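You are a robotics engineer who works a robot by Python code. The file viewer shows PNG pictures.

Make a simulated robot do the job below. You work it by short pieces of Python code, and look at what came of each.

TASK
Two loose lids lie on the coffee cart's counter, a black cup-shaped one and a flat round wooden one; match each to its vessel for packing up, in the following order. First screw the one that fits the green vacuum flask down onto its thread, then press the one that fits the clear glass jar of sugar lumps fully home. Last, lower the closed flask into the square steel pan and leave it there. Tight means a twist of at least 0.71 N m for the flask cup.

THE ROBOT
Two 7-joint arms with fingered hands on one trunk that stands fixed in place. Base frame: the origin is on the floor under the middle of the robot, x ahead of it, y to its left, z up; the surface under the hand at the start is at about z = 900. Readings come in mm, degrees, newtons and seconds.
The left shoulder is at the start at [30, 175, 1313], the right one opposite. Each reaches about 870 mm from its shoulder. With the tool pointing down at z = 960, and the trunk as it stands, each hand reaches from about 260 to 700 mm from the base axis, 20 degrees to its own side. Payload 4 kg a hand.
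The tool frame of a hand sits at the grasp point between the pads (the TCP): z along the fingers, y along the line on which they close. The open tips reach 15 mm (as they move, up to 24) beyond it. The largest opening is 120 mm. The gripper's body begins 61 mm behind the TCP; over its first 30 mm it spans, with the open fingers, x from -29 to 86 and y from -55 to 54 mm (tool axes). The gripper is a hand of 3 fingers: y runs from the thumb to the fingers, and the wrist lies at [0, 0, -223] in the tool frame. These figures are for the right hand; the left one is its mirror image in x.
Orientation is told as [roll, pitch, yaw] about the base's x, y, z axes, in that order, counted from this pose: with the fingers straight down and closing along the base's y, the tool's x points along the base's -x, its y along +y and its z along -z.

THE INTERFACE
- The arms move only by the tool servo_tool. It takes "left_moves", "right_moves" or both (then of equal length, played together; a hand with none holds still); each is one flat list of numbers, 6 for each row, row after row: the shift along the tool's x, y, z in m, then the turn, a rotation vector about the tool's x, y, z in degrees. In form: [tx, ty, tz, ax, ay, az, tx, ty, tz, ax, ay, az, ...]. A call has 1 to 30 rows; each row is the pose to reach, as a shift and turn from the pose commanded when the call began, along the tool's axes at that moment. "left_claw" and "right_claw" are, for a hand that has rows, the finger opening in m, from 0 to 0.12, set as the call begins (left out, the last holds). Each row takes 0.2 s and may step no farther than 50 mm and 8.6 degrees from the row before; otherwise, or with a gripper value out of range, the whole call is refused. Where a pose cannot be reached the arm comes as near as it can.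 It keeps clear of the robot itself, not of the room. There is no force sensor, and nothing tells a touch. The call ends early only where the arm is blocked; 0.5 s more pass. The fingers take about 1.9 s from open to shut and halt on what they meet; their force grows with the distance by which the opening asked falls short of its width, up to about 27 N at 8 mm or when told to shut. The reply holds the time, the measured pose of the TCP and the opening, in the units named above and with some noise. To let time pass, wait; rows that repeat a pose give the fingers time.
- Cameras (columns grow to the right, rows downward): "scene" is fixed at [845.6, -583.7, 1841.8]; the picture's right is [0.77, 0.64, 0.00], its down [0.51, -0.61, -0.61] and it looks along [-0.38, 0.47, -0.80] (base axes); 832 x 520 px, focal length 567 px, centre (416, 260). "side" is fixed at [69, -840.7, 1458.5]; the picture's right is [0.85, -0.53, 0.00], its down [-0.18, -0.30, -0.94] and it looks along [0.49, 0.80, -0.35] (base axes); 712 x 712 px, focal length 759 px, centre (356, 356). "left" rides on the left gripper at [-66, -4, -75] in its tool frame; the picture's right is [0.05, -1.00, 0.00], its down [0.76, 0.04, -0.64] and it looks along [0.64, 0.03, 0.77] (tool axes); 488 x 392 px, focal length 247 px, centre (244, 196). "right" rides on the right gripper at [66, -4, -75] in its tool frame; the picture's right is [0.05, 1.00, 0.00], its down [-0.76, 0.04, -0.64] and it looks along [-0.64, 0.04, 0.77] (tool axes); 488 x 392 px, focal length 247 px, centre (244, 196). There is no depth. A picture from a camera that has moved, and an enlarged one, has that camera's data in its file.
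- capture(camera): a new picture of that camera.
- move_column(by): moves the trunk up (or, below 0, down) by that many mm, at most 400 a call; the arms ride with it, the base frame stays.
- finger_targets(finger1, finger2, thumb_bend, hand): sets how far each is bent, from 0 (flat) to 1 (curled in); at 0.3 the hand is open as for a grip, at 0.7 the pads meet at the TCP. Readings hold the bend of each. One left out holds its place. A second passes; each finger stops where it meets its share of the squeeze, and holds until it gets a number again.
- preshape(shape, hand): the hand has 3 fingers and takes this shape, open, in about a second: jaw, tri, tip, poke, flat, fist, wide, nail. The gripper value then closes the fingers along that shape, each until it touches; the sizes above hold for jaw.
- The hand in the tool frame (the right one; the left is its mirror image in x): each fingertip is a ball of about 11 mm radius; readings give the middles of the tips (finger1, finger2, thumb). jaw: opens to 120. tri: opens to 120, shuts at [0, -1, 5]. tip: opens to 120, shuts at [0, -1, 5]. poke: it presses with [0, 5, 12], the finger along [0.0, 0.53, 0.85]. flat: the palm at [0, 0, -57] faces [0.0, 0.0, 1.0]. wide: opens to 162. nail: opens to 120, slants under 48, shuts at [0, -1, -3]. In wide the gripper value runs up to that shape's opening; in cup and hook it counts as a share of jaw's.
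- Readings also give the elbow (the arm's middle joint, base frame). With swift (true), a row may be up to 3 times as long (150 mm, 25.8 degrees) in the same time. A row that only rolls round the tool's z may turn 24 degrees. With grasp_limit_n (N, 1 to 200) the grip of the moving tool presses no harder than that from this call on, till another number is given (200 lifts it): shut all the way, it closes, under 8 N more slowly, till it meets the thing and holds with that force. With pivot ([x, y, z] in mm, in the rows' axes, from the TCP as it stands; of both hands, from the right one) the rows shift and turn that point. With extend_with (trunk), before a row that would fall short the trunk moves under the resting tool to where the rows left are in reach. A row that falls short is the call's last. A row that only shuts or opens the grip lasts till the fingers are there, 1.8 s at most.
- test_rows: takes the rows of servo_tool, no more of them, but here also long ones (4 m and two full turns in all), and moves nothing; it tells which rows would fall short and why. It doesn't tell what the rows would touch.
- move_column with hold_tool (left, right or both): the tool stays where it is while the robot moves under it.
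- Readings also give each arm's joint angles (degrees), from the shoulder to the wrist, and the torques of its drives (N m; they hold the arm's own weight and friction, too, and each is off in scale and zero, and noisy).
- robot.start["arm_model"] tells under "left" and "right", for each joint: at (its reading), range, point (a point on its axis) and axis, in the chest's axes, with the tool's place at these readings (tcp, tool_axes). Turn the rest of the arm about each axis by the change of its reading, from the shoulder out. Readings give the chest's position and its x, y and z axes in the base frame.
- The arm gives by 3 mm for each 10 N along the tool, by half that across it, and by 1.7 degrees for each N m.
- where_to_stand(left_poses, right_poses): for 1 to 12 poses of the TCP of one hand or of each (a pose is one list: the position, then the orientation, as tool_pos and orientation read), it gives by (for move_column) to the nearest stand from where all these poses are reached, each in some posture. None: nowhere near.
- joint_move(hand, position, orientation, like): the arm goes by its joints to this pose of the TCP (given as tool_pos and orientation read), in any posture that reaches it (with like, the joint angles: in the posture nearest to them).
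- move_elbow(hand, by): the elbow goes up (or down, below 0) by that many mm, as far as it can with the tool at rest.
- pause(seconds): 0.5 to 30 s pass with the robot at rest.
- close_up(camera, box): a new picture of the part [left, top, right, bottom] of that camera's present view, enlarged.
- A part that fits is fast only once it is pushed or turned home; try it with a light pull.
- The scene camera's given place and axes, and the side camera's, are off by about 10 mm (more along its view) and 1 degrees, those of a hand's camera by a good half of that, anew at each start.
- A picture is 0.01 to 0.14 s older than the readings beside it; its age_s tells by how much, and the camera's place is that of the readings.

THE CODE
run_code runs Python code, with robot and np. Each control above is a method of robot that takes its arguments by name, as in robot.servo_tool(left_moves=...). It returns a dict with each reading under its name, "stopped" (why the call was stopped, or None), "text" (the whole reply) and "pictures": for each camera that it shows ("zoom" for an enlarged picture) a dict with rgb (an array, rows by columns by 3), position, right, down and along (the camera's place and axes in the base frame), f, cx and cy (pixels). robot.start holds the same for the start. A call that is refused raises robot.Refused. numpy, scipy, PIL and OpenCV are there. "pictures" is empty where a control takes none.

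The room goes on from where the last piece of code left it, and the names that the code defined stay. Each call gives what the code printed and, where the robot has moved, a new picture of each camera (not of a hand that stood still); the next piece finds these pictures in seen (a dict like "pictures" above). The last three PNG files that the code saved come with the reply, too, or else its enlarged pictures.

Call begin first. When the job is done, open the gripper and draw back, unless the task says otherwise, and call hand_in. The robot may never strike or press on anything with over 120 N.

Request:
begin()

```text
The code runs in /workdir/runs/start0.
clock: 0.0
left_tool_pos: [448.0, -6.4, 1344.4]
left_orientation: [-0.1, 0.0, 0.0]
left_width: 120.0
left_shape: jaw
left_bend: [0.3, 0.3, 0.3]
left_fingertips: [[-15.4, 71.2, 5.9], [14.8, 71.1, 5.1], [0.1, -73.1, 2.9]]
left_joint angles: [-34.4, 29.7, -3.9, 84.9, -15.6, 76.5, 126.0]
left_joint torques: [-4.05, -11.43, 2.7, -5.58, 0.06, -0.02, 0.03]
left_elbow: [193.5, 165.0, 1608.1]
right_tool_pos: [440.1, -406.6, 1310.1]
right_orientation: [0.0, 0.0, 0.0]
right_width: 120.1
right_shape: jaw
right_bend: [0.3, 0.3, 0.3]
right_fingertips: [[15.1, 70.0, 4.9], [-14.9, 70.4, 5.2], [-0.3, -71.5, 2.8]]
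right_joint angles: [25.0, 15.9, 7.5, 85.4, -22.0, 73.6, -102.5]
right_joint torques: [-3.52, -12.39, 1.67, -6.56, -0.15, -0.07, 0.1]
right_elbow: [145.4, -328.8, 1588.3]
trunk travel left (down, up): [-375.0, 165.0]
chest position: [1.0, 0.2, 1312.8]
chest axes: [[1.0, 0.0, -0.0004], [0.0, 1.0, 0.0], [0.0004, 0.0, 1.0]]
at 0 s; pictures: scene, right, left, side
```

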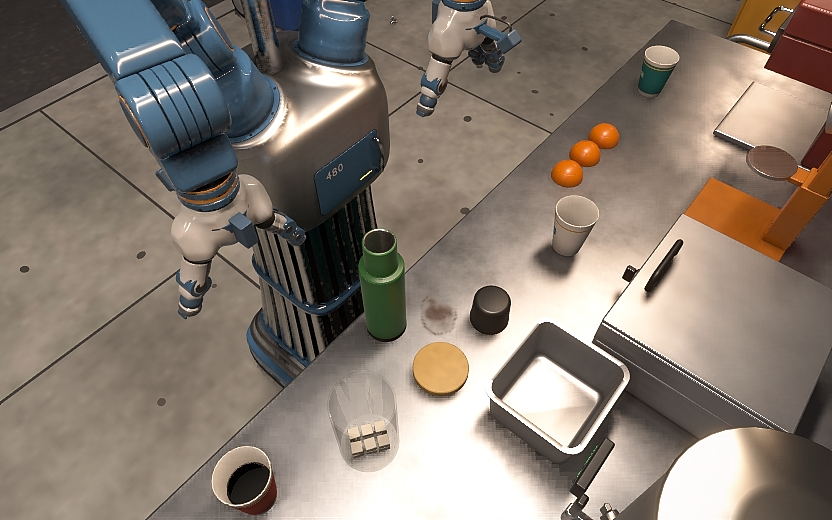

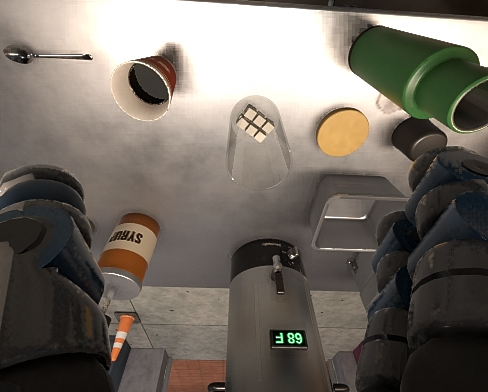

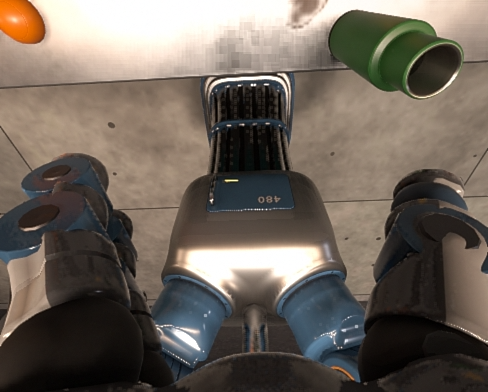

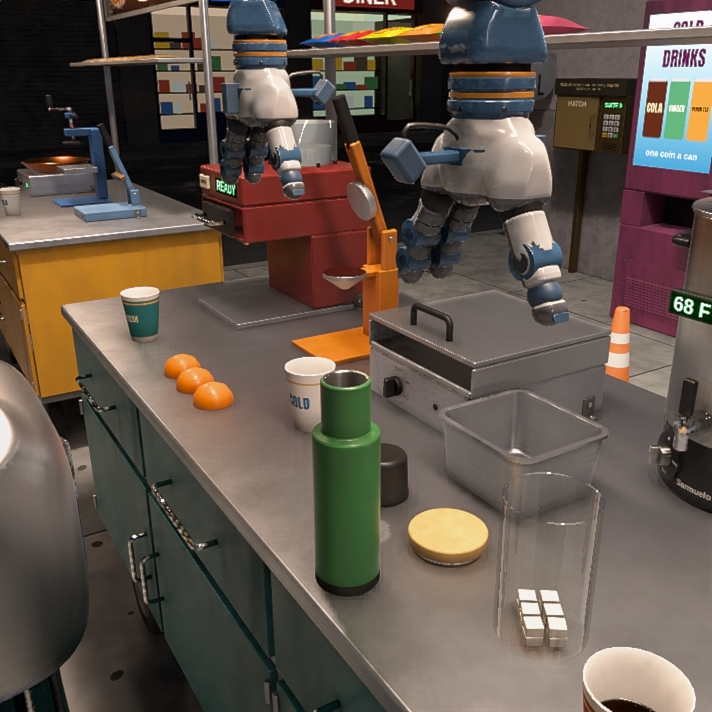

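```python
import json
s=robot.start
for k,v in s.items():
    if k not in('pictures','text'): print(k, v)
for c,p in s['pictures'].items():
    print(c,{k:v for k,v in p.items() if k!='rgb'})
from PIL import Image
def save(p,name): Image.fromarray(p['rgb']).save(name)
r1=robot.close_up(camera='scene',box=[310,210,650,490])
r2=robot.close_up(camera='side',box=[290,340,630,680])
```

```text
stopped None
clock 0.0
left_tool_pos [448.0, -6.4, 1344.4]
left_orientation [-0.1, 0.0, 0.0]
left_width 120.0
left_shape jaw
left_bend [0.3, 0.3, 0.3]
left_fingertips [[-15.4, 71.2, 5.9], [14.8, 71.1, 5.1], [0.1, -73.1, 2.9]]
left_joint angles [-34.4, 29.7, -3.9, 84.9, -15.6, 76.5, 126.0]
left_joint torques [-4.05, -11.43, 2.7, -5.58, 0.06, -0.02, 0.03]
left_elbow [193.5, 165.0, 1608.1]
right_tool_pos [440.1, -406.6, 1310.1]
right_orientation [0.0, 0.0, 0.0]
right_width 120.1
right_shape jaw
right_bend [0.3, 0.3, 0.3]
right_fingertips [[15.1, 70.0, 4.9], [-14.9, 70.4, 5.2], [-0.3, -71.5, 2.8]]
right_joint angles [25.0, 15.9, 7.5, 85.4, -22.0, 73.6, -102.5]
right_joint torques [-3.52, -12.39, 1.67, -6.56, -0.15, -0.07, 0.1]
right_elbow [145.4, -328.8, 1588.3]
trunk travel left (down, up) [-375.0, 165.0]
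chest position [1.0, 0.2, 1312.8]
chest axes [[1.0, 0.0, -0.0004], [0.0, 1.0, 0.0], [0.0004, 0.0, 1.0]]
arm_model {'left': {'at': [-34.4, 29.69, -3.91, 84.92, -15.63, 76.49, 125.98], 'range': [[-129.0, 129.0], [-84.0, 118.0], [-147.0, 147.0], [2.0, 147.0], [-164.0, 164.0], [-115.0, 115.0], [-172.0, 172.0]], 'point': [[29.6, 120.2, -150.1], [29.5, 175.0, 0.2], [70.3, 178.5, 91.3], [192.6, 165.9, 292.4], [282.2, 112.9, 303.2], [446.6, -6.4, 254.4], [446.6, -6.4, 184.4]], 'axis': [[-0.0003, 0.3429, 0.9394], [0.565, 0.7751, -0.2828], [-0.4084, -0.035, -0.9121], [0.5149, 0.8163, -0.2619], [-0.787, 0.5712, 0.2333], [0.5875, 0.8092, 0.0002], [-0.0004, 0.0, 1.0]], 'slides': [False, False, False, False, False, False, False], 'tcp': [446.7, -6.5, 31.8], 'tool_axes': [[-1.0, 0.0, -0.0004], [0.0, 1.0, 0.0], [0.0004, 0.0, -1.0]]}, 'right': {'at': [24.99, 15.88, 7.54, 85.4, -22.03, 73.63, -102.54], 'range': [[-129.0, 129.0], [-84.0, 118.0], [-147.0, 147.0], [2.0, 147.0], [-164.0, 164.0], [-115.0, 115.0], [-172.0, 172.0]], 'point': [[29.6, -120.1, -150.1], [29.5, -175.0, 0.2], [54.3, -218.7, 86.5], [145.1, -327.1, 275.1], [243.4, -362.8, 279.4], [439.1, -406.3, 220.6], [439.1, -406.3, 150.6]], 'axis': [[0.0003, 0.3429, -0.9394], [0.4224, 0.8514, 0.3109], [0.2477, -0.4384, 0.864], [0.3043, 0.8818, 0.3602], [0.9367, -0.2083, -0.2815], [0.2171, 0.9761, 0.0003], [0.0005, 0.0002, -1.0]], 'slides': [False, False, False, False, False, False, False], 'tcp': [439.2, -406.3, -2.0], 'tool_axes': [[-1.0, 0.0, -0.0005], [0.0, 1.0, 0.0002], [0.0005, 0.0002, -1.0]]}}
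scene {'position': array([ 845.6, -583.7, 1841.8]), 'right': array([0.7724, 0.6351, 0.    ]), 'down': array([ 0.5054, -0.6146, -0.6057]), 'along': array([-0.3847,  0.4678, -0.7957]), 'f': 567.3, 'cx': 416.0, 'cy': 260.0, 'age_s': 0.113}
right {'position': array([ 374.5, -410.4, 1386. ]), 'right': array([-5.150e-02,  9.986e-01,  2.000e-04]), 'down': array([0.7649, 0.0393, 0.643 ]), 'along': array([ 0.6421,  0.0332, -0.7659]), 'f': 247.0, 'cx': 244.0, 'cy': 196.0, 'age_s': 0.037}
left {'position': array([ 513.7,  -10.4, 1419.7]), 'right': array([-5.330e-02, -9.985e-01, -8.000e-04]), 'down': array([-0.7632,  0.0402,  0.6448]), 'along': array([-0.6439,  0.035 , -0.7644]), 'f': 247.0, 'cx': 244.0, 'cy': 196.0, 'age_s': 0.049}
side {'position': array([  69. , -840.7, 1458.5]), 'right': array([ 0.8507, -0.5256,  0.    ]), 'down': array([-0.1827, -0.2957, -0.9376]), 'along': array([ 0.4929,  0.7977, -0.3476]), 'f': 758.8, 'cx': 356.0, 'cy': 356.0, 'age_s': 0.088}
at 0 s; pictures: 002_zoom.png, 003_zoom.png
```

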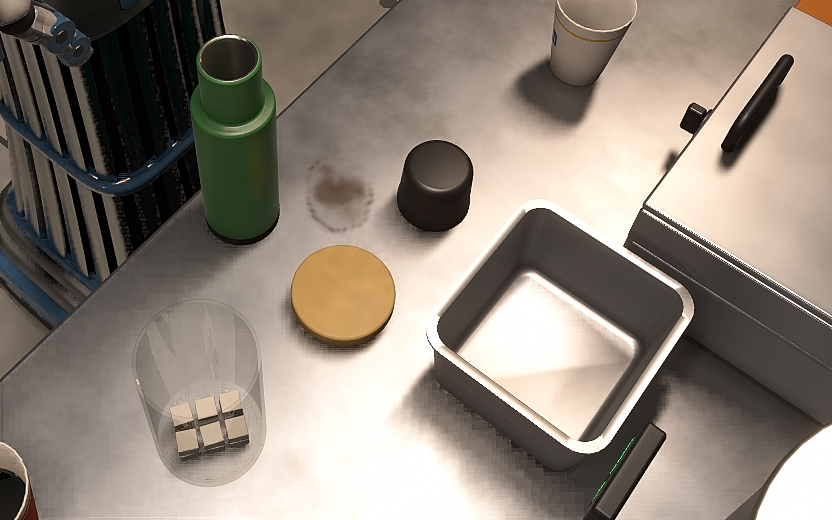

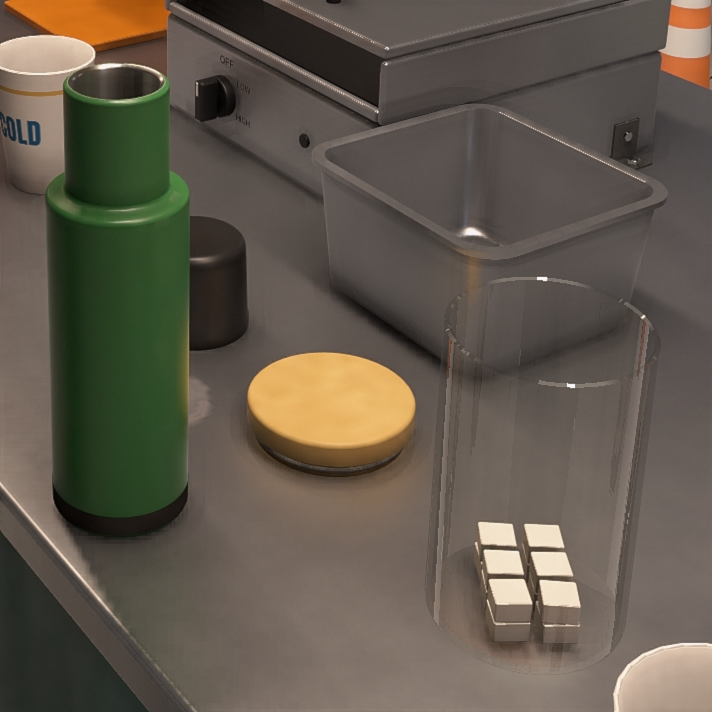

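```python
from scipy.spatial.transform import Rotation as Rot
def ray(p,u,v):
    d=np.array(p['along'])+np.array(p['right'])*(u-p['cx'])/p['f']+np.array(p['down'])*(v-p['cy'])/p['f']
    return np.array(p['position'],float), d/np.linalg.norm(d)
def onz(p,u,v,z):
    o,d=ray(p,u,v); return o+d*(z-o[2])/d[2]
def tri(*obs):
    A=np.zeros((3,3));b=np.zeros(3)
    rs=[ray(*o) for o in obs]
    for o,d in rs:
        M=np.eye(3)-np.outer(d,d);A+=M;b+=M@o
    x=np.linalg.solve(A,b)
    return x.round(1),[round(float(np.linalg.norm(np.cross(x-o,d))),1) for o,d in rs]
def proj(p,X):
    d=np.array(X,float)-np.array(p['position']);z=d@np.array(p['along'])
    return np.array([p['cx']+p['f']*(d@np.array(p['right']))/z,p['cy']+p['f']*(d@np.array(p['down']))/z])
P=s['pictures']; zs=r1['pictures']['zoom']; zd=r2['pictures']['zoom']
print({k:v for k,v in zs.items() if k!='rgb'})
print('flask top',tri((zs,229,59),(zd,117,82),(P['left'],434,69),(P['right'],477,101)))
print('flask top',tri((zs,229,59),(zd,117,82)))
print('flask top',tri((P['left'],434,69),(P['right'],477,101)))
print('wood',tri((zs,343,292),(zd,331,400),(P['right'],343,132)))
print('wood',tri((zs,343,292),(zd,331,400)))
print('cup top',tri((zs,438,166),(zd,200,237)))
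print('jar top',tri((zs,197,360),(zd,552,332),(P['right'],258,161)))
print('jar top',tri((zs,197,360),(zd,552,332)))
print('pan corners')
for a,b in [((535,203),(315,155)),((692,305),(484,103)),((583,452),(667,196)),((428,330),(478,258))]:
    print(tri((zs,*a),(zd,*b)))
for c in ['left','right']:
    Image.fromarray(P[c]['rgb']).resize((976,784),Image.LANCZOS).save(c+'0.png')
```

```text
{'position': array([ 845.6, -583.7, 1841.8]), 'right': array([0.7724, 0.6351, 0.    ]), 'down': array([ 0.5054, -0.6146, -0.6057]), 'along': array([-0.3847,  0.4678, -0.7957]), 'f': 1053.5, 'cx': 297.1, 'cy': 92.9, 'age_s': 0.113}
flask top (array([ 446.9, -192.6, 1155.5]), [3.3, 8.5, 3.7, 4.3])
flask top (array([ 451.8, -194.2, 1157. ]), [4.6, 4.6])
flask top (array([ 442.9, -192. , 1155.4]), [0.3, 0.3])
wood (array([ 589.3, -203.5,  923.7]), [2.5, 7.7, 5.7])
wood (array([ 591.4, -206.7,  926.7]), [4.7, 4.7])
cup top (array([593.7, -59.9, 971. ]), [6.4, 6.4])
jar top (array([ 577.2, -380.4, 1064. ]), [3.3, 6.0, 3.3])
jar top (array([ 578.5, -382.1, 1066.3]), [4.3, 4.3])
pan corners
(array([ 694.3,  -53.7, 1002.2]), [4.5, 4.5])
(array([ 852.5,  -54.5, 1004.5]), [1.9, 1.9])
(array([ 845.2, -228.2, 1004.4]), [4.4, 4.4])
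(array([ 690. , -219.2,  999.6]), [4.7, 4.7])
at 0 s; pictures: left0.png, right0.png
```

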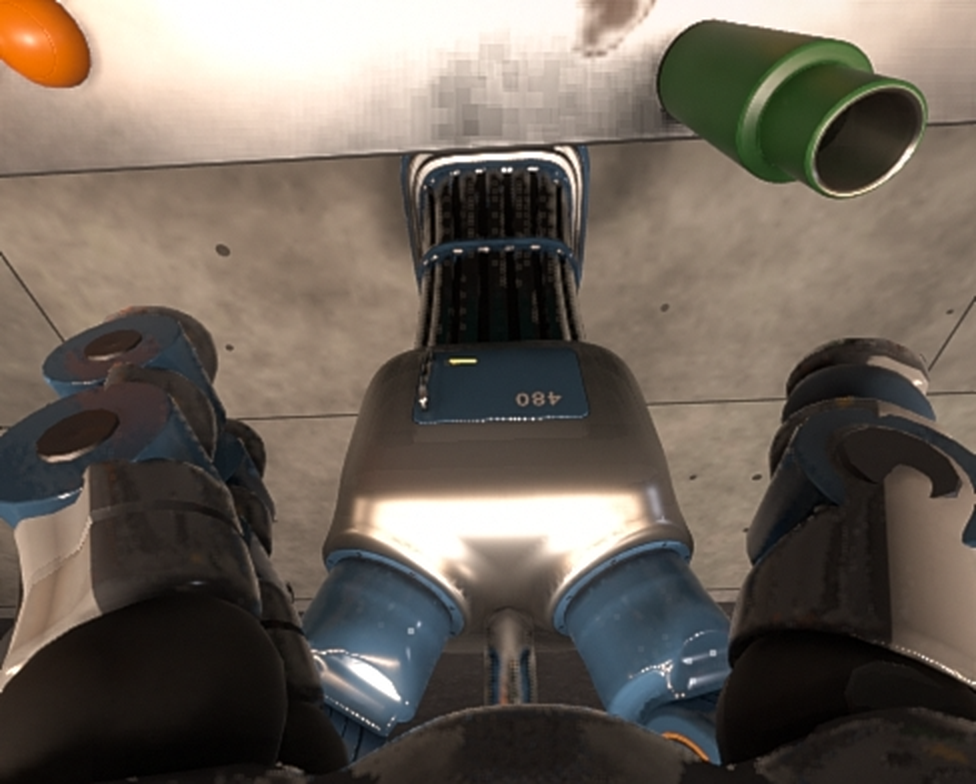

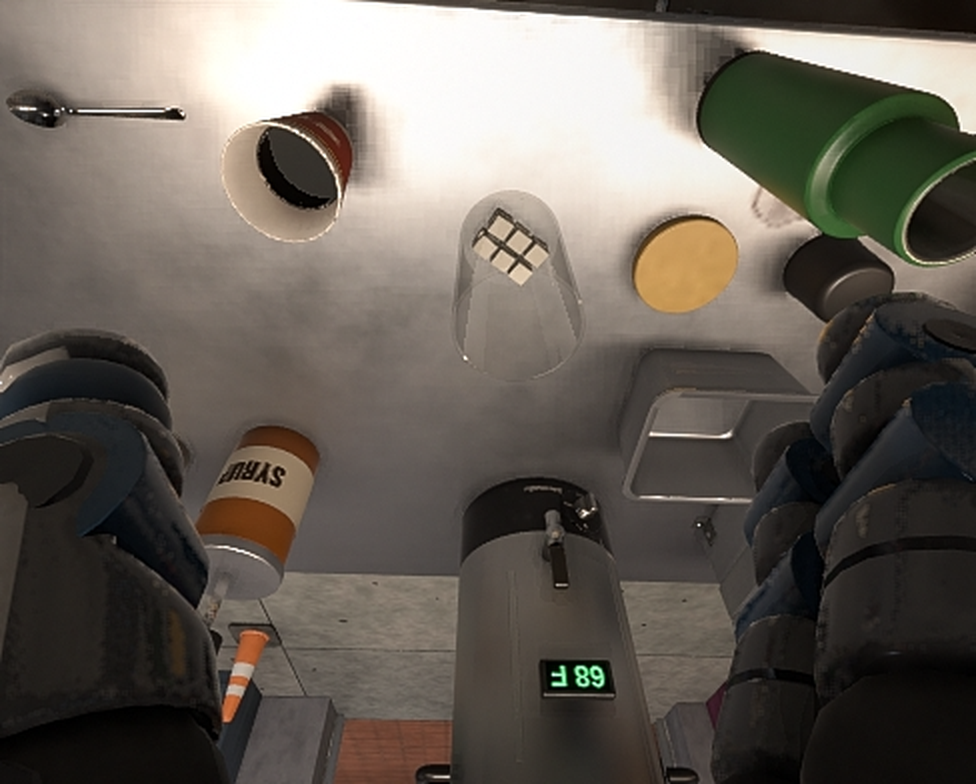

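```python
R0=np.diag([-1.,1,-1])
def Rm(o): return Rot.from_euler('xyz',o,degrees=True).as_matrix()@R0
def Eu(R): return Rot.from_matrix(R@R0.T).as_euler('xyz',degrees=True)
last=dict(s)
cmd={h:(np.array(s[h+'_tool_pos'],float),Rm([0,0,0])) for h in('left','right')}
def meas(h,r=None):
    r=r or last
    return np.array(r[h+'_tool_pos'],float),Rm(r[h+'_orientation'])
def show(r,hs=('left','right')):
    global last
    last=r
    print('t',r['clock'],'stopped',r['stopped'],'chest z',r['chest position'][2])
    for h in hs:
        p,R=meas(h,r); pc,Rc=cmd[h]
        print(' ',h,p,r[h+'_orientation'],'w',r[h+'_width'],'err',(p-pc).round(1),Rot.from_matrix(R@Rc.T).as_rotvec(degrees=True).round(2))
        print('    q',r[h+'_joint angles'],'tau',r[h+'_joint torques'],'elbow',r[h+'_elbow'])
def rows_for(h,way,step=25,astep=6,ease=True,n=None):
    p0,Rc=cmd[h]; out=[]; pa,Ra=p0,Rc
    for pb,Rb in way:
        pb=np.array(pb,float)
        rv=Rot.from_matrix(Ra.T@Rb).as_rotvec()
        k=n or max(1,int(np.ceil(max(np.linalg.norm(pb-pa)/step,np.degrees(np.linalg.norm(rv))/astep))))
        for i in range(1,k+1):
            f=i/k
            p=pa+(pb-pa)*f; R=Ra@Rot.from_rotvec(rv*f).as_matrix()
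            out.append((p,R))
        pa,Ra=pb,Rb
    return out
def flat(h,poses):
    p0,Rc=cmd[h]; o=[]
    for p,R in poses:
        o+=list(Rc.T@(p-p0)/1000)+list(Rot.from_matrix(Rc.T@R).as_rotvec(degrees=True))
    return [float(x) for x in o]
def go(h,p=None,R=None,step=25,astep=6,claw=None,way=None,quiet=False,n=None,**kw):
    global last
    if way is None:
        way=[(cmd[h][0] if p is None else np.array(p,float),cmd[h][1] if R is None else R)]
    poses=rows_for(h,way,step,astep,n=n)
    while poses:
        m=min(len(poses),28)
        while Rot.from_matrix(cmd[h][1].T@poses[m-1][1]).magnitude()>np.radians(170): m-=1
        ch,poses=poses[:m],poses[m:]
        a={h+'_moves':flat(h,ch)}
        if claw is not None: a[h+'_claw']=claw/1000
        r=robot.servo_tool(**a,**kw); last=r
        cmd[h]=ch[-1]
        if r['stopped']:
            print('STOPPED',r['stopped']); print(r['text']); break
    if not quiet: show(r,(h,))
    return r
def test(h,way):
    r=robot.test_rows(**{h+'_moves':flat(h,[(np.array(p,float),R) for p,R in way])}); print(r['text'])
AM=s['arm_model']
def fk(h,q,chest):
    m=AM[h]; T=np.eye(4); pts=[]
    for i in range(7):
        pt=np.array(m['point'][i]); ax=np.array(m['axis'][i]); ax/=np.linalg.norm(ax)
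        pts.append(T[:3,:3]@pt+T[:3,3]+chest)
        Ri=Rot.from_rotvec(ax*np.radians(q[i]-m['at'][i])).as_matrix()
        Ti=np.eye(4);Ti[:3,:3]=Ri;Ti[:3,3]=pt-Ri@pt
        T=T@Ti
    return T[:3,:3]@np.array(m['tcp'])+T[:3,3]+chest, T[:3,:3]@np.array(m['tool_axes']).T, np.array(pts)
print(fk('right',s['right_joint angles'],np.array(s['chest position'])))
for nm,a,b in [('white cup top',(577,210),(310,367)),('griddle knob',(629,273),(391,386)),('griddle corner near',(602,321),(474,364)),('griddle corner far',(685,214),(371,314)),('coffee top',(241,474),(638,683)),('orange',(567,173),(213,396))]:
    print(nm,tri((P['scene'],*a),(P['side'],*b)))
print('counter edge',onz(P['scene'],150,517,900),onz(P['scene'],670,22,900),onz(P['side'],400,712,900),onz(P['side'],62,308,900))
print(robot.where_to_stand(left_poses=[[445,-192,1060,0,-90,-55],[365,-78,1060,0,-90,-55],[450,0,1060,0,-90,-45],[770,-138,1062,0,-90,-25],[770,-138,1200,0,-90,-25]],right_poses=[[592,-60,940,0,0,0],[450,0,1150,0,0,0],[589,-203,915,0,0,0],[577,-381,1080,0,0,0],[577,-381,1180,0,0,0]])['text'])
```

```text
(array([ 440.18407212, -406.28605065, 1310.53433681]), array([[-9.99998889e-01,  1.50449114e-03,  4.57455934e-04],
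       [ 1.50464310e-03,  9.99998736e-01,  5.50595682e-04],
       [-4.56627026e-04,  5.51283286e-04, -9.99999889e-01]]), array([[  30.6       , -119.9       , 1162.7       ],
       [  30.49999386, -174.79999147, 1313.00000311],
       [  55.32838048, -218.51409747, 1399.28469558],
       [ 146.18202435, -326.96910382, 1587.82722923],
       [ 244.46132308, -362.73372349, 1592.06296068],
       [ 440.09359965, -406.36408586, 1533.13432721],
       [ 440.09061029, -406.33951593, 1463.13433159]]))
white cup top (array([ 614.7,  195.1, 1010.8]), [6.2, 6.2])
griddle knob (array([757.9, 167.4, 955.1]), [6.1, 6.1])
griddle corner near (array([ 776.5,  -28.1, 1053.4]), [2.8, 2.8])
griddle corner far (array([ 785.8,  274.7, 1052.8]), [5.4, 5.4])
coffee top (array([ 498.9, -555.7, 1015.1]), [4.7, 4.7])
orange (array([511. , 374. , 915.6]), [4.7, 4.7])
counter edge [ 389.7824474 -679.1200461  900.       ] [ 409.29544832 1172.64377136  900.        ] [ 392.76767002 -394.9621683   900.        ] [ 407.73528082 1135.43339811  900.        ]
by: None
at 0 s; pictures: scene, side
```

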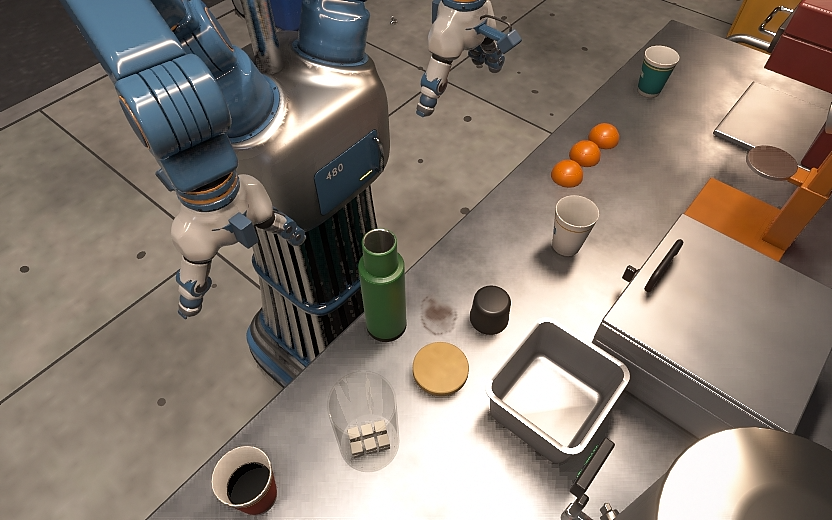

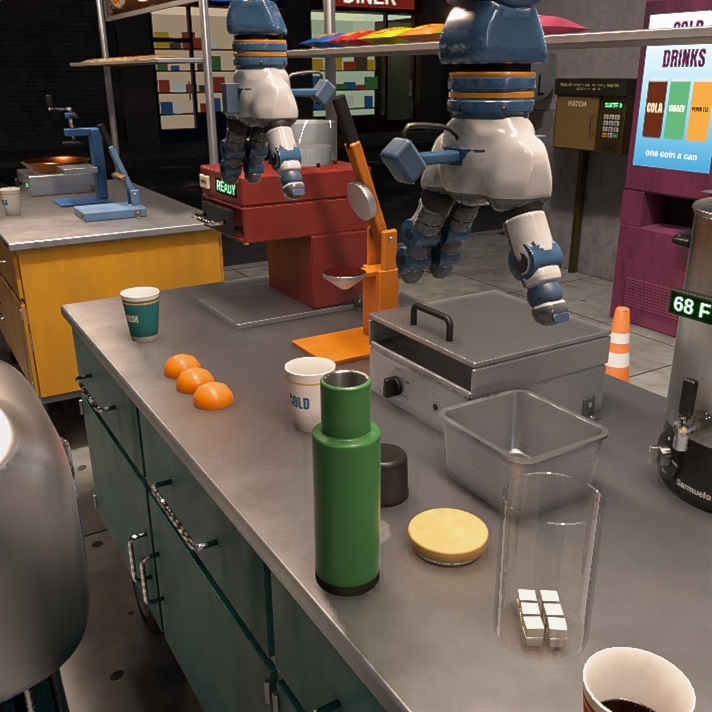

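```python
for p in [[445,-192,1060,0,-90,-55],[365,-78,1060,0,-90,-55],[445,-192,1060,0,-90,-70],[405,-78,1060,0,-90,-70],[450,0,1060,0,-90,-45],[470,0,1060,0,-90,-70],[770,-138,1062,0,-90,-25],[770,-138,1200,0,-90,-25],[770,-138,1062,0,-90,-40],[592,-60,940,0,0,0]]:
    print('L',p,robot.where_to_stand(left_poses=[p])['text'].split('\n')[0])
for p in [[592,-60,940,0,0,0],[450,0,1150,0,0,0],[589,-203,915,0,0,0],[577,-381,1080,0,0,0],[577,-381,1180,0,0,0],[770,-138,1062,0,90,180]]:
    print('R',p,robot.where_to_stand(right_poses=[p])['text'].split('\n')[0])
```

```text
L [445, -192, 1060, 0, -90, -55] by: 0.0
L [365, -78, 1060, 0, -90, -55] by: 0.0
L [445, -192, 1060, 0, -90, -70] by: 0.0
L [405, -78, 1060, 0, -90, -70] by: 0.0
L [450, 0, 1060, 0, -90, -45] by: 0.0
L [470, 0, 1060, 0, -90, -70] by: 0.0
L [770, -138, 1062, 0, -90, -25] by: -200.0
L [770, -138, 1200, 0, -90, -25] by: -100.0
L [770, -138, 1062, 0, -90, -40] by: -200.0
L [592, -60, 940, 0, 0, 0] by: -100.0
R [592, -60, 940, 0, 0, 0] by: -100.0
R [450, 0, 1150, 0, 0, 0] by: 100.0
R [589, -203, 915, 0, 0, 0] by: -100.0
R [577, -381, 1080, 0, 0, 0] by: 0.0
R [577, -381, 1180, 0, 0, 0] by: 100.0
R [770, -138, 1062, 0, 90, 180] by: -200.0
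at 0 s; pictures: scene, side
```

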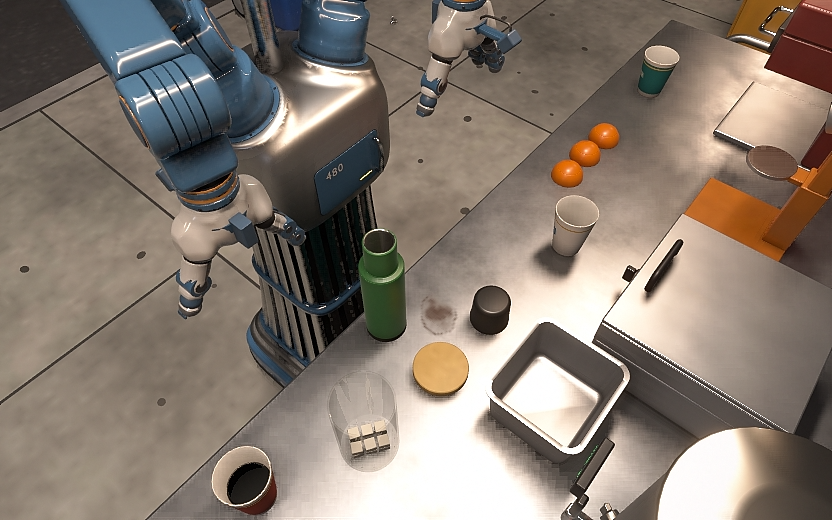

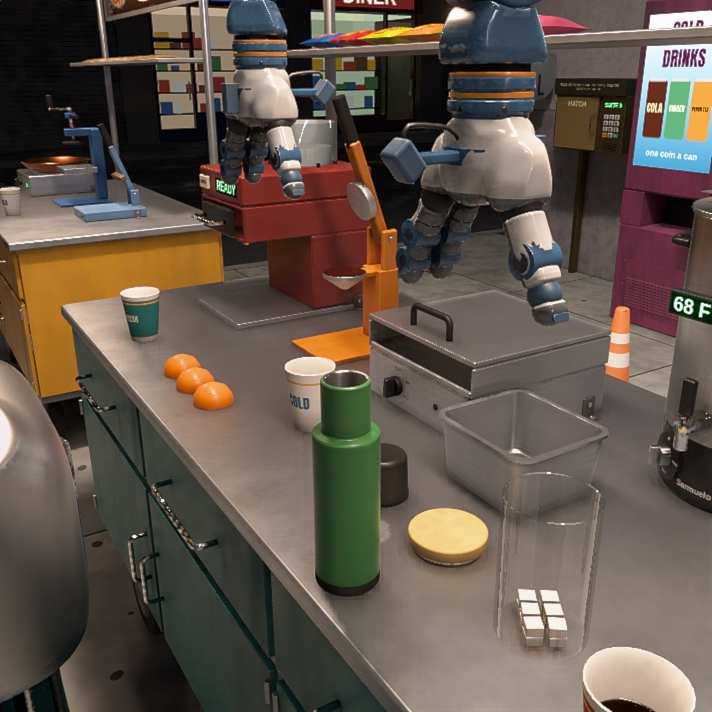

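```python
from scipy.optimize import least_squares
def ik(h,p,R,chest,q0,wq=0.0,elbow=None):
    lo,hi=np.array(AM[h]['range']).T
    def f(q):
        t,Rt,pts=fk(h,q,chest)
        e=[(t-p),Rot.from_matrix(Rt@R.T).as_rotvec()*300,(q-q0)*wq]
        if elbow is not None: e.append((pts[3]-elbow)*0.003)
        return np.concatenate(e)
    r=least_squares(f,np.clip(q0,lo+1,hi-1),bounds=(lo,hi),max_nfev=60)
    t,Rt,pts=fk(h,r.x,chest)
    return r.x,np.linalg.norm(r.fun[:6]),pts
rng=np.random.default_rng(0)
def sols(h,pose,cz,n=14):
    lo,hi=np.array(AM[h]['range']).T; out=[]
    for i in range(n):
        q,e,pts=ik(h,np.array(pose[:3],float),Rm(pose[3:]),np.array([1,0,cz]),rng.uniform(lo,hi)*0.6,0.0005)
        if e<1: out.append((pts[3][2],q.round(0),pts[3].round(0)))
    print(h,pose,cz)
    for o in sorted(out,key=lambda o:-o[0]): print('   ',o[1],o[2])
import time;t0=time.time()
sols('left',[445,-192,1060,0,-90,-55],1313)
sols('left',[770,-138,1062,0,-90,-25],1213)
sols('right',[450,0,1150,0,0,0],1313)
sols('right',[592,-60,940,0,0,0],1313)
print(time.time()-t0)
test('right',[([450,-150,1310],Rm([0,0,0])),([450,-150,1150],Rm([0,0,0]))])
test('right',[([592,-60,1310],Rm([0,0,0])),([592,-60,940],Rm([0,0,0]))])
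```

```text
left [445, -192, 1060, 0, -90, -55] 1313
    [-15.  83.   2. 110. -36. -83.  69.] [ 354.   96. 1348.]
    [ -8.  83.   8. 110. -40. -79.  63.] [ 361.  128. 1333.]
    [  -8.   83.    8.  110.  140.   79. -117.] [ 361.  128. 1333.]
    [   1.   85.   16.  110.  136.   72. -124.] [ 365.  167. 1309.]
    [  6.  87.  20. 110. -46. -68.  51.] [ 364.  191. 1291.]
    [ -74.  111.  -49.  110. -164.   97.  -43.] [ 139. -140. 1276.]
    [ 15.  91.  28. 110. -49. -61.  44.] [ 356.  226. 1256.]
    [ 23.  96.  35. 110. -51. -53.  36.] [ 341.  256. 1217.]
    [ 40. 111.  48. 110. -50. -34.  13.] [ 280.  291. 1122.]
left [770, -138, 1062, 0, -90, -25] 1213
    [-19.  85.  -6.  56.  -9. -43.  83.] [ 349.   76. 1244.]
    [-13.  85.   5.  56. -13. -42.  75.] [ 355.   97. 1236.]
    [ -10.   85.   13.   56.  164.   41. -110.] [ 359.  111. 1229.]
    [-10.  85.  13.  56. -16. -41.  69.] [ 359.  112. 1228.]
    [ -8.  86.  17.  56. -18. -40.  66.] [ 360.  119. 1223.]
    [ -7.  86.  20.  56. -19. -40.  64.] [ 361.  123. 1220.]
    [  -6.   86.   20.   56.  161.   40. -116.] [ 361.  124. 1219.]
    [ -2.  88.  30.  56. -22. -38.  56.] [ 363.  140. 1203.]
    [  3.  92.  43.  56. -26. -35.  45.] [ 363.  156. 1178.]
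    [  10.  102.   67.   56.  149.   28. -157.] [ 354.  169. 1126.]
    [ 11. 105.  73.  56. -32. -27.  16.] [ 349.  169. 1111.]
    [ 13. 118.  97.  56. -29. -20. -13.] [ 329.  152. 1063.]
right [450, 0, 1150, 0, 0, 0] 1313
    [-33.  43. -13. 102. -14.  45. -56.] [ 245. -128. 1566.]
    [ -58.   54.  -49.  102. -154.  -47.   92.] [ 203.  -24. 1557.]
    [-21.  42.   4. 102. -29.  48. -44.] [ 263. -167. 1554.]
    [ -61.   57.  -55.  102. -147.  -50.   86.] [ 195.   -3. 1548.]
    [-13.  43.  14. 102. -37.  51. -38.] [ 274. -188. 1543.]
    [-12.  43.  16. 102. 142. -52. 143.] [ 275. -192. 1541.]
    [ -4.  45.  27. 102. -46.  56. -31.] [ 288. -215. 1524.]
    [ 112.  -68.  111.  102.   50.   59. -106.] [ 179.   49. 1513.]
    [  1.  47.  34. 102. 129. -59. 152.] [ 295. -230. 1510.]
    [  5.  49.  39. 102. -55.  62. -25.] [ 302. -241. 1497.]
    [  8.  52.  45. 102. 121. -66. 157.] [ 309. -253. 1482.]
    [ 18.  62.  62. 102. -72.  79. -17.] [ 329. -280. 1423.]
right [592, -60, 940, 0, 0, 0] 1313
    [-16.  82. -22.  59.   3.  45. -80.] [ 355. -104. 1356.]
    [-11.  80. -11.  59. -12.  45. -72.] [ 359. -127. 1355.]
    [ -5.  80.   1.  59. -29.  47. -63.] [ 363. -155. 1347.]
    [ -3.  80.   5.  59. -34.  48. -61.] [ 364. -162. 1344.]
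    [ -2.  80.   8.  59. 141. -49. 121.] [ 364. -170. 1341.]
    [  1.  80.  14.  59. 135. -51. 123.] [ 365. -180. 1335.]
    [ -29.   91.  -52.   59. -135.  -51.   80.] [ 336.  -39. 1334.]
    [  3.  81.  18.  59. 130. -53. 125.] [ 365. -188. 1329.]
    [  6.  82.  25.  59. 122. -56. 128.] [ 364. -200. 1318.]
    [  7.  83.  27.  59. 120. -57. 129.] [ 364. -204. 1314.]
    [  8.  83.  28.  59. 118. -58. 129.] [ 364. -206. 1312.]
10.178537845611572
every row is in reach
right fingertips at the last pose, as now bent (base frame): [[435.0, -80.0, 1146.0], [465.0, -80.0, 1146.0], [450.0, -222.0, 1148.0]]
every row is in reach
right fingertips at the last pose, as now bent (base frame): [[577.0, 10.0, 936.0], [607.0, 10.0, 936.0], [592.0, -132.0, 938.0]]
at 0 s; pictures: scene, side
```

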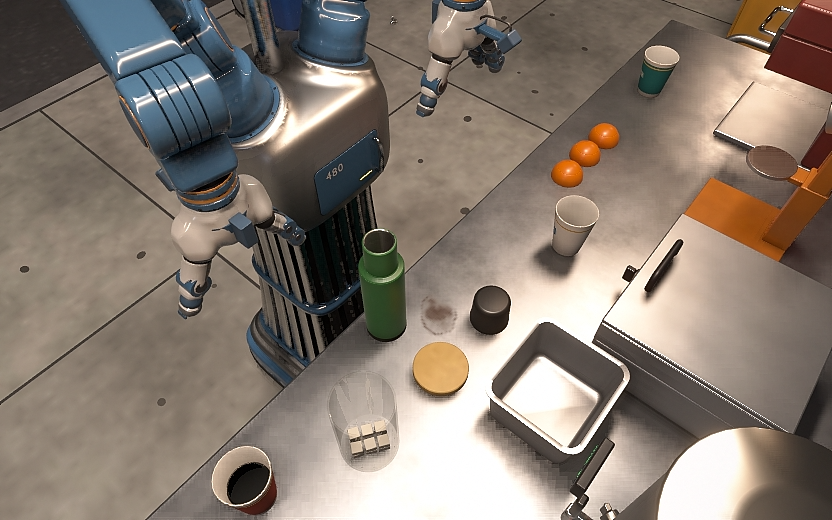

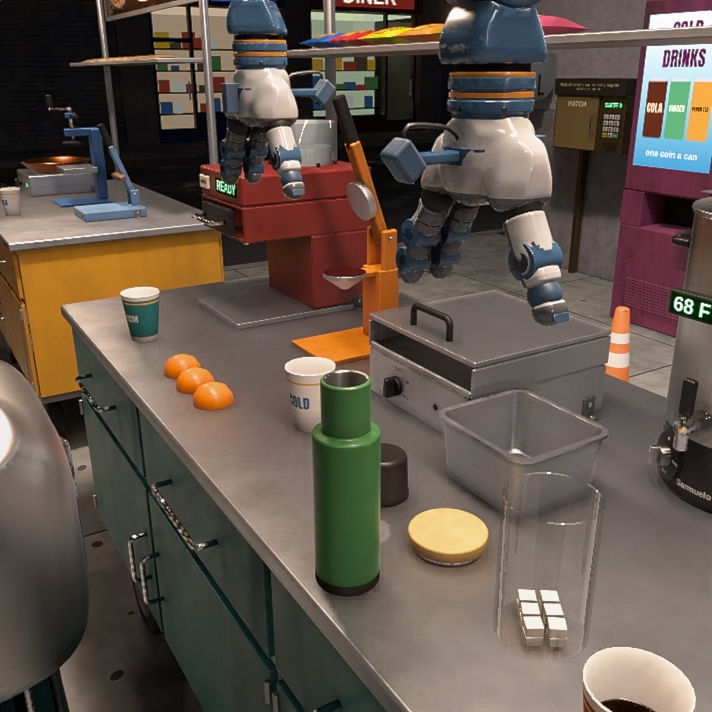

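```python
views=[]
def keep(r,cams):
    for c in cams:
        if c in r['pictures']:
            d=dict(r['pictures'][c]); d['cam']=c
            if c in('left','right'): d['tool']=meas(c,r); d['cmd']=cmd[c]
            views.append(d)
keep(s,['scene','side','left','right'])
r=go('left',[430,200,1330],Rm([0,-30,-45]))
print(r['pictures'].keys()); keep(r,['left'])
r=go('right',[400,-280,1290],Rm([0,10,15])); keep(r,['right'])
```

```text
t 2.3 stopped None chest z 1312.8
  left [ 429.4  199.7 1328.1] [0.1, -30.2, -45.0] w 120.0 err [-0.6 -0.3 -1.9] [-0.08 -0.2   0.05]
    q [-7.6, -1.4, -11.9, 117.4, 4.7, 43.4, 34.0] tau [-1.78, -5.8, 3.14, -6.0, 0.48, -0.37, 0.06] elbow [58.9, 293.6, 1625.2]
dict_keys([])
t 4.0 stopped None chest z 1312.8
  right [ 400.1 -278.4 1289.6] [-0.2, 10.2, 15.0] w 120.1 err [ 0.1  1.6 -0.4] [-0.24  0.14  0.04]
    q [13.9, 14.2, 13.1, 101.4, -26.7, 76.7, -95.1] tau [-3.18, -10.23, 2.57, -6.15, -0.07, 0.28, 0.03] elbow [143.5, -303.7, 1602.7]
at 4 s; pictures: scene, right, left, side
```

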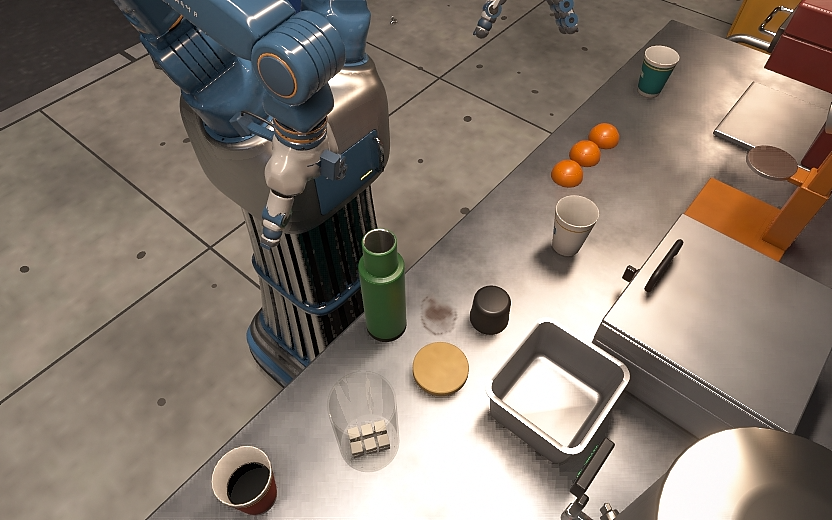

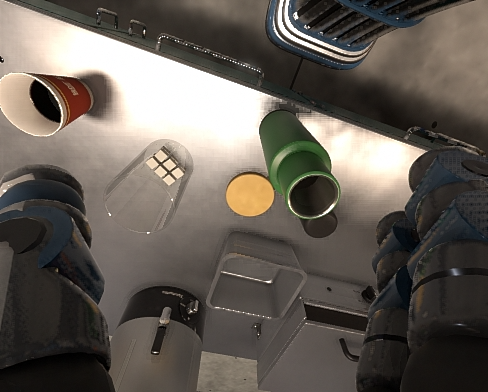

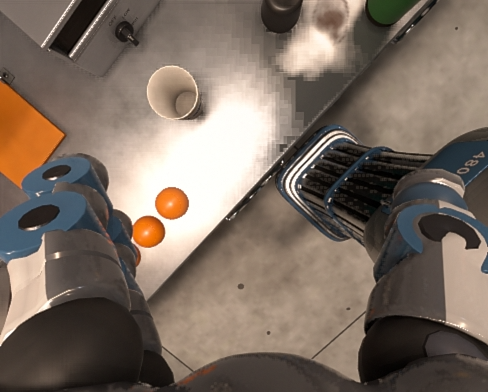

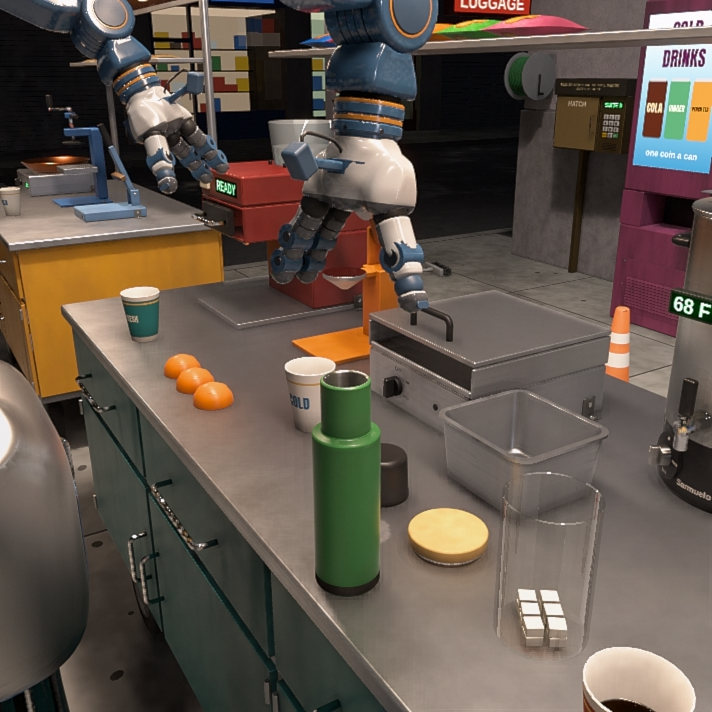

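```python
def snap(c):
    r=robot.capture(camera=c); keep(r,[c]); return r
snap('right'); snap('left')
for p,o in [([470,-400,1280],[0,10,55]),([520,-250,1280],[0,20,0]),([480,-100,1280],[0,10,-50]),([560,-100,1280],[0,5,-110]),([580,-250,1280],[0,0,-170])]:
    r=go('right',p,Rm(o))
    if r['stopped']: break
    robot.pause(seconds=0.5); snap('right')
def sheet(vs,name,cols=3):
    h,w=vs[0].shape[:2]; rows=-(-len(vs)//cols); im=np.zeros((h*rows,w*cols,3),np.uint8)
    for i,v in enumerate(vs): im[(i//cols)*h:(i//cols)*h+v.shape[0],(i%cols)*w:(i%cols)*w+v.shape[1]]=v
    Image.fromarray(im).save(name)
sheet([v['rgb'] for v in views[-5:]],'sheet.png')
```

```text
Traceback (most recent call last):
  File "code7", line 4, in <module>
    snap('right'); snap('left')
    ~~~~^^^^^^^^^
  File "code7", line 3, in snap
    r=robot.capture(camera=c); keep(r,[c]); return r
                               ~~~~^^^^^^^
  File "code6", line 7, in keep
    if c in('left','right'): d['tool']=meas(c,r); d['cmd']=cmd[c]
                                       ~~~~^^^^^
  File "code3", line 9, in meas
    return np.array(r[h+'_tool_pos'],float),Rm(r[h+'_orientation'])
                    ~^^^^^^^^^^^^^^^
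KeyError: 'right_tool_pos'
at 4 s; pictures: none, as the robot has not moved
```

```python
def keep(r,cams):
    for c in cams:
        if c in r['pictures']:
            d=dict(r['pictures'][c]); d['cam']=c
            if c in('left','right'): d['tool']=meas(c); d['cmd']=cmd[c]
            views.append(d)
def snap(c):
    r=robot.capture(camera=c); keep(r,[c]); return r
r=snap('right'); print(r.keys(), r['text']); snap('left')
for p,o in [([470,-400,1280],[0,10,55]),([520,-250,1280],[0,20,0]),([480,-100,1280],[0,10,-50]),([560,-100,1280],[0,5,-110]),([580,-250,1280],[0,0,-170])]:
    r=go('right',p,Rm(o))
    if r['stopped']: break
    last=robot.pause(seconds=0.5); snap('right')
def sheet(vs,name,cols=3):
    h,w=vs[0].shape[:2]; rows=-(-len(vs)//cols); im=np.zeros((h*rows,w*cols,3),np.uint8)
    for i,v in enumerate(vs): im[(i//cols)*h:(i//cols)*h+v.shape[0],(i%cols)*w:(i%cols)*w+v.shape[1]]=v
    Image.fromarray(im).save(name)
sheet([v['rgb'] for v in views[-5:]],'sheet.png')
```

```text
dict_keys(['stopped', 'text', 'taken', 'pictures']) taken
t 6.0 stopped None chest z 1312.8
  right [ 470.5 -399.1 1279.6] [0.1, 10.1, 54.9] w 120.1 err [ 0.5  0.9 -0.4] [-0.03  0.14 -0.12]
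    q [23.8, 25.2, 13.9, 80.7, -35.6, 78.1, -146.3] tau [-4.9, -14.64, 2.29, -5.68, -0.27, -0.03, 0.14] elbow [193.5, -329.3, 1562.9]
t 9.1 stopped None chest z 1312.8
  right [ 521.6 -251.1 1280.6] [0.4, 20.0, 0.0] w 120.1 err [ 1.6 -1.1  0.6] [ 0.38 -0.   -0.14]
    q [4.6, 44.6, 7.2, 55.9, -23.5, 100.8, -85.0] tau [-4.95, -17.23, 1.9, -5.75, 0.0, 0.34, 0.05] elbow [287.4, -261.1, 1504.2]
t 11.9 stopped None chest z 1312.8
  right [ 478.6  -99.5 1279.4] [0.0, 10.1, -50.0] w 120.1 err [-1.4  0.5 -0.6] [0.08 0.06 0.  ]
    q [-10.8, 30.0, 2.6, 87.8, -12.3, 71.9, -21.0] tau [-4.85, -13.59, 1.93, -5.96, -0.01, -0.11, 0.2] elbow [224.6, -233.5, 1581.7]
t 15.0 stopped None chest z 1312.8
  right [ 561.4  -99.8 1282.1] [0.2, 5.2, -110.0] w 120.1 err [1.4 0.2 2.1] [ 0.12 -0.26 -0.02]
    q [-19.5, 39.1, -11.4, 72.8, -8.8, 69.8, 33.4] tau [-5.03, -14.25, 1.21, -7.12, -0.09, -0.33, 0.03] elbow [258.2, -184.8, 1561.7]
t 18.1 stopped None chest z 1312.8
  right [ 580.4 -248.3 1281.2] [-0.1, 0.1, -170.0] w 120.1 err [0.4 1.7 1.2] [ 0.12 -0.08  0.  ]
    q [-13.3, 42.0, -26.9, 62.0, -2.2, 76.7, 73.5] tau [-4.92, -15.23, 0.28, -6.73, -0.06, -0.28, 0.16] elbow [275.4, -212.9, 1539.4]
at 19 s; pictures: scene, right, side, sheet.png
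```

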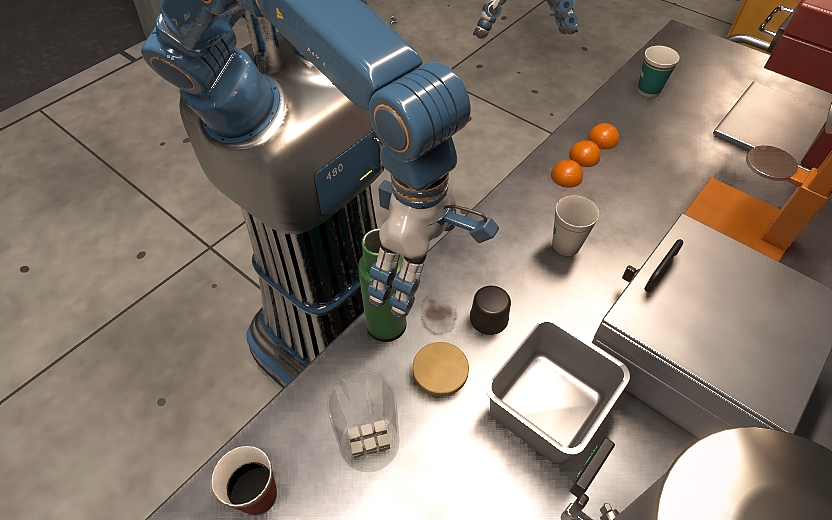

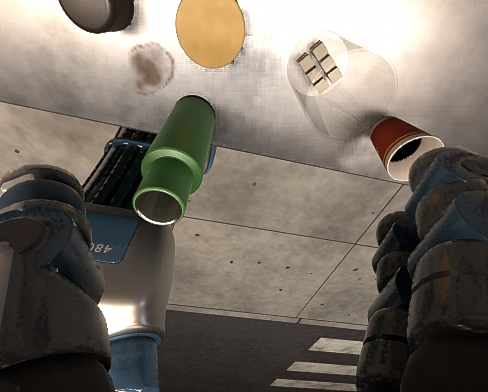

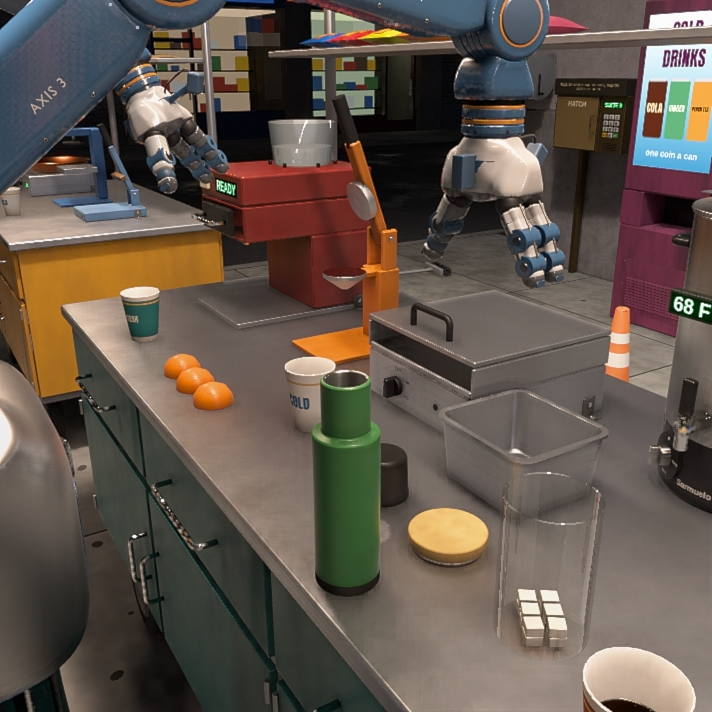

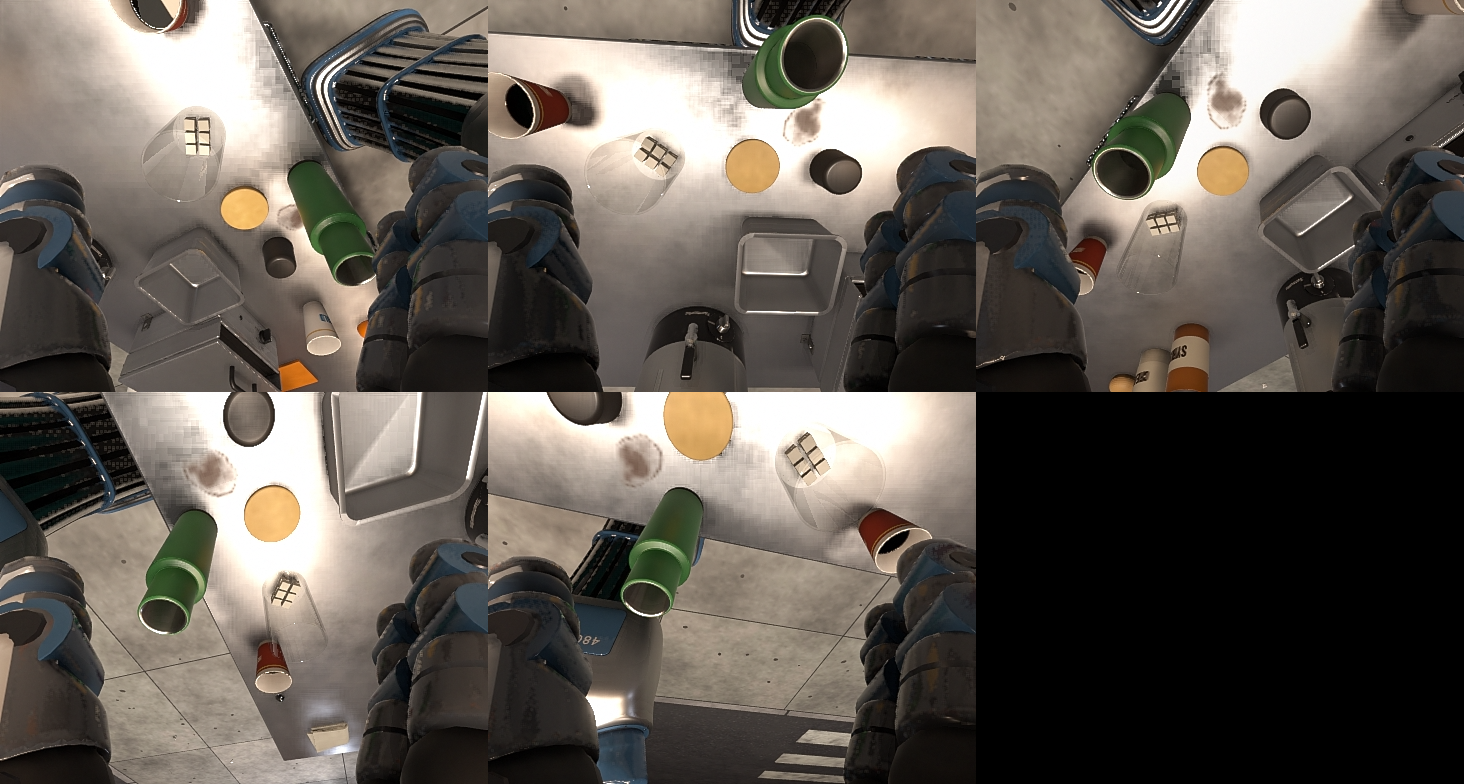

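```python
import cv2
for d,c in ((zs,'scene'),(zd,'side')):
    d=dict(d); d['cam']=c; views.append(d)
def up(rgb,k=3): return cv2.resize(rgb,None,fx=k,fy=k,interpolation=cv2.INTER_CUBIC)
def mask(rgb,kind):
    f=cv2.GaussianBlur(rgb,(0,0),1.2).astype(float); R,G,B=f[...,0],f[...,1],f[...,2]
    if kind=='green': return (G>R*1.08+1)&(G>B*1.25)&(G>18)
    if kind=='wood': return (B<R*0.66)&(G>R*0.62)&(G<R*0.9)&(R>110)
    if kind=='black': return (R<62)
def contour(v,kind,X,k=3):
    m=mask(up(v['rgb'],k),kind).astype(np.uint8)
    m=cv2.morphologyEx(m,cv2.MORPH_CLOSE,np.ones((7,7),np.uint8))
    cs,_=cv2.findContours(m,cv2.RETR_EXTERNAL,cv2.CHAIN_APPROX_NONE)
    u=proj(v,X)*k
    best=None
    for c in cs:
        if cv2.contourArea(c)<600: continue
        d=cv2.pointPolygonTest(c,(float(u[0]),float(u[1])),True)
        if d>-20 and (best is None or d>best[0]): best=(d,c)
    if best is None: return np.zeros((0,2))
    c=(best[1][:,0,:]+0.5)/k; h,w=v['rgb'].shape[:2]
    c=c[(c[:,0]>2)&(c[:,0]<w-2)&(c[:,1]>2)&(c[:,1]<h-2)]
    return c[::max(1,len(c)//60)]
obs=[]; ims=[]
for i,v in enumerate(views):
    im=v['rgb'].copy()
    for kind,X in (('green',[444,-192,1040]),('wood',[587,-202,922])):
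        c=contour(v,kind,X)
        if len(c): obs.append((i,kind,c))
        for u in c: cv2.circle(im,(int(u[0]),int(u[1])),1,(255,0,255),-1)
    ims.append(cv2.resize(im,(488,392)))
sheet(ims,'sheet.png',4); print([(i,k,len(c)) for i,k,c in obs])
```

```text
[(0, 'green', 62), (0, 'wood', 68), (1, 'green', 62), (1, 'wood', 64), (2, 'green', 62), (3, 'green', 62), (3, 'wood', 61), (4, 'green', 61), (4, 'wood', 67), (6, 'green', 64), (6, 'wood', 70), (7, 'green', 63), (7, 'wood', 66), (8, 'green', 60), (8, 'wood', 66), (9, 'green', 64), (9, 'wood', 60), (10, 'green', 61), (10, 'wood', 61), (11, 'green', 61), (11, 'wood', 62), (12, 'green', 61), (12, 'wood', 61)]
at 19 s; pictures: sheet.png
```

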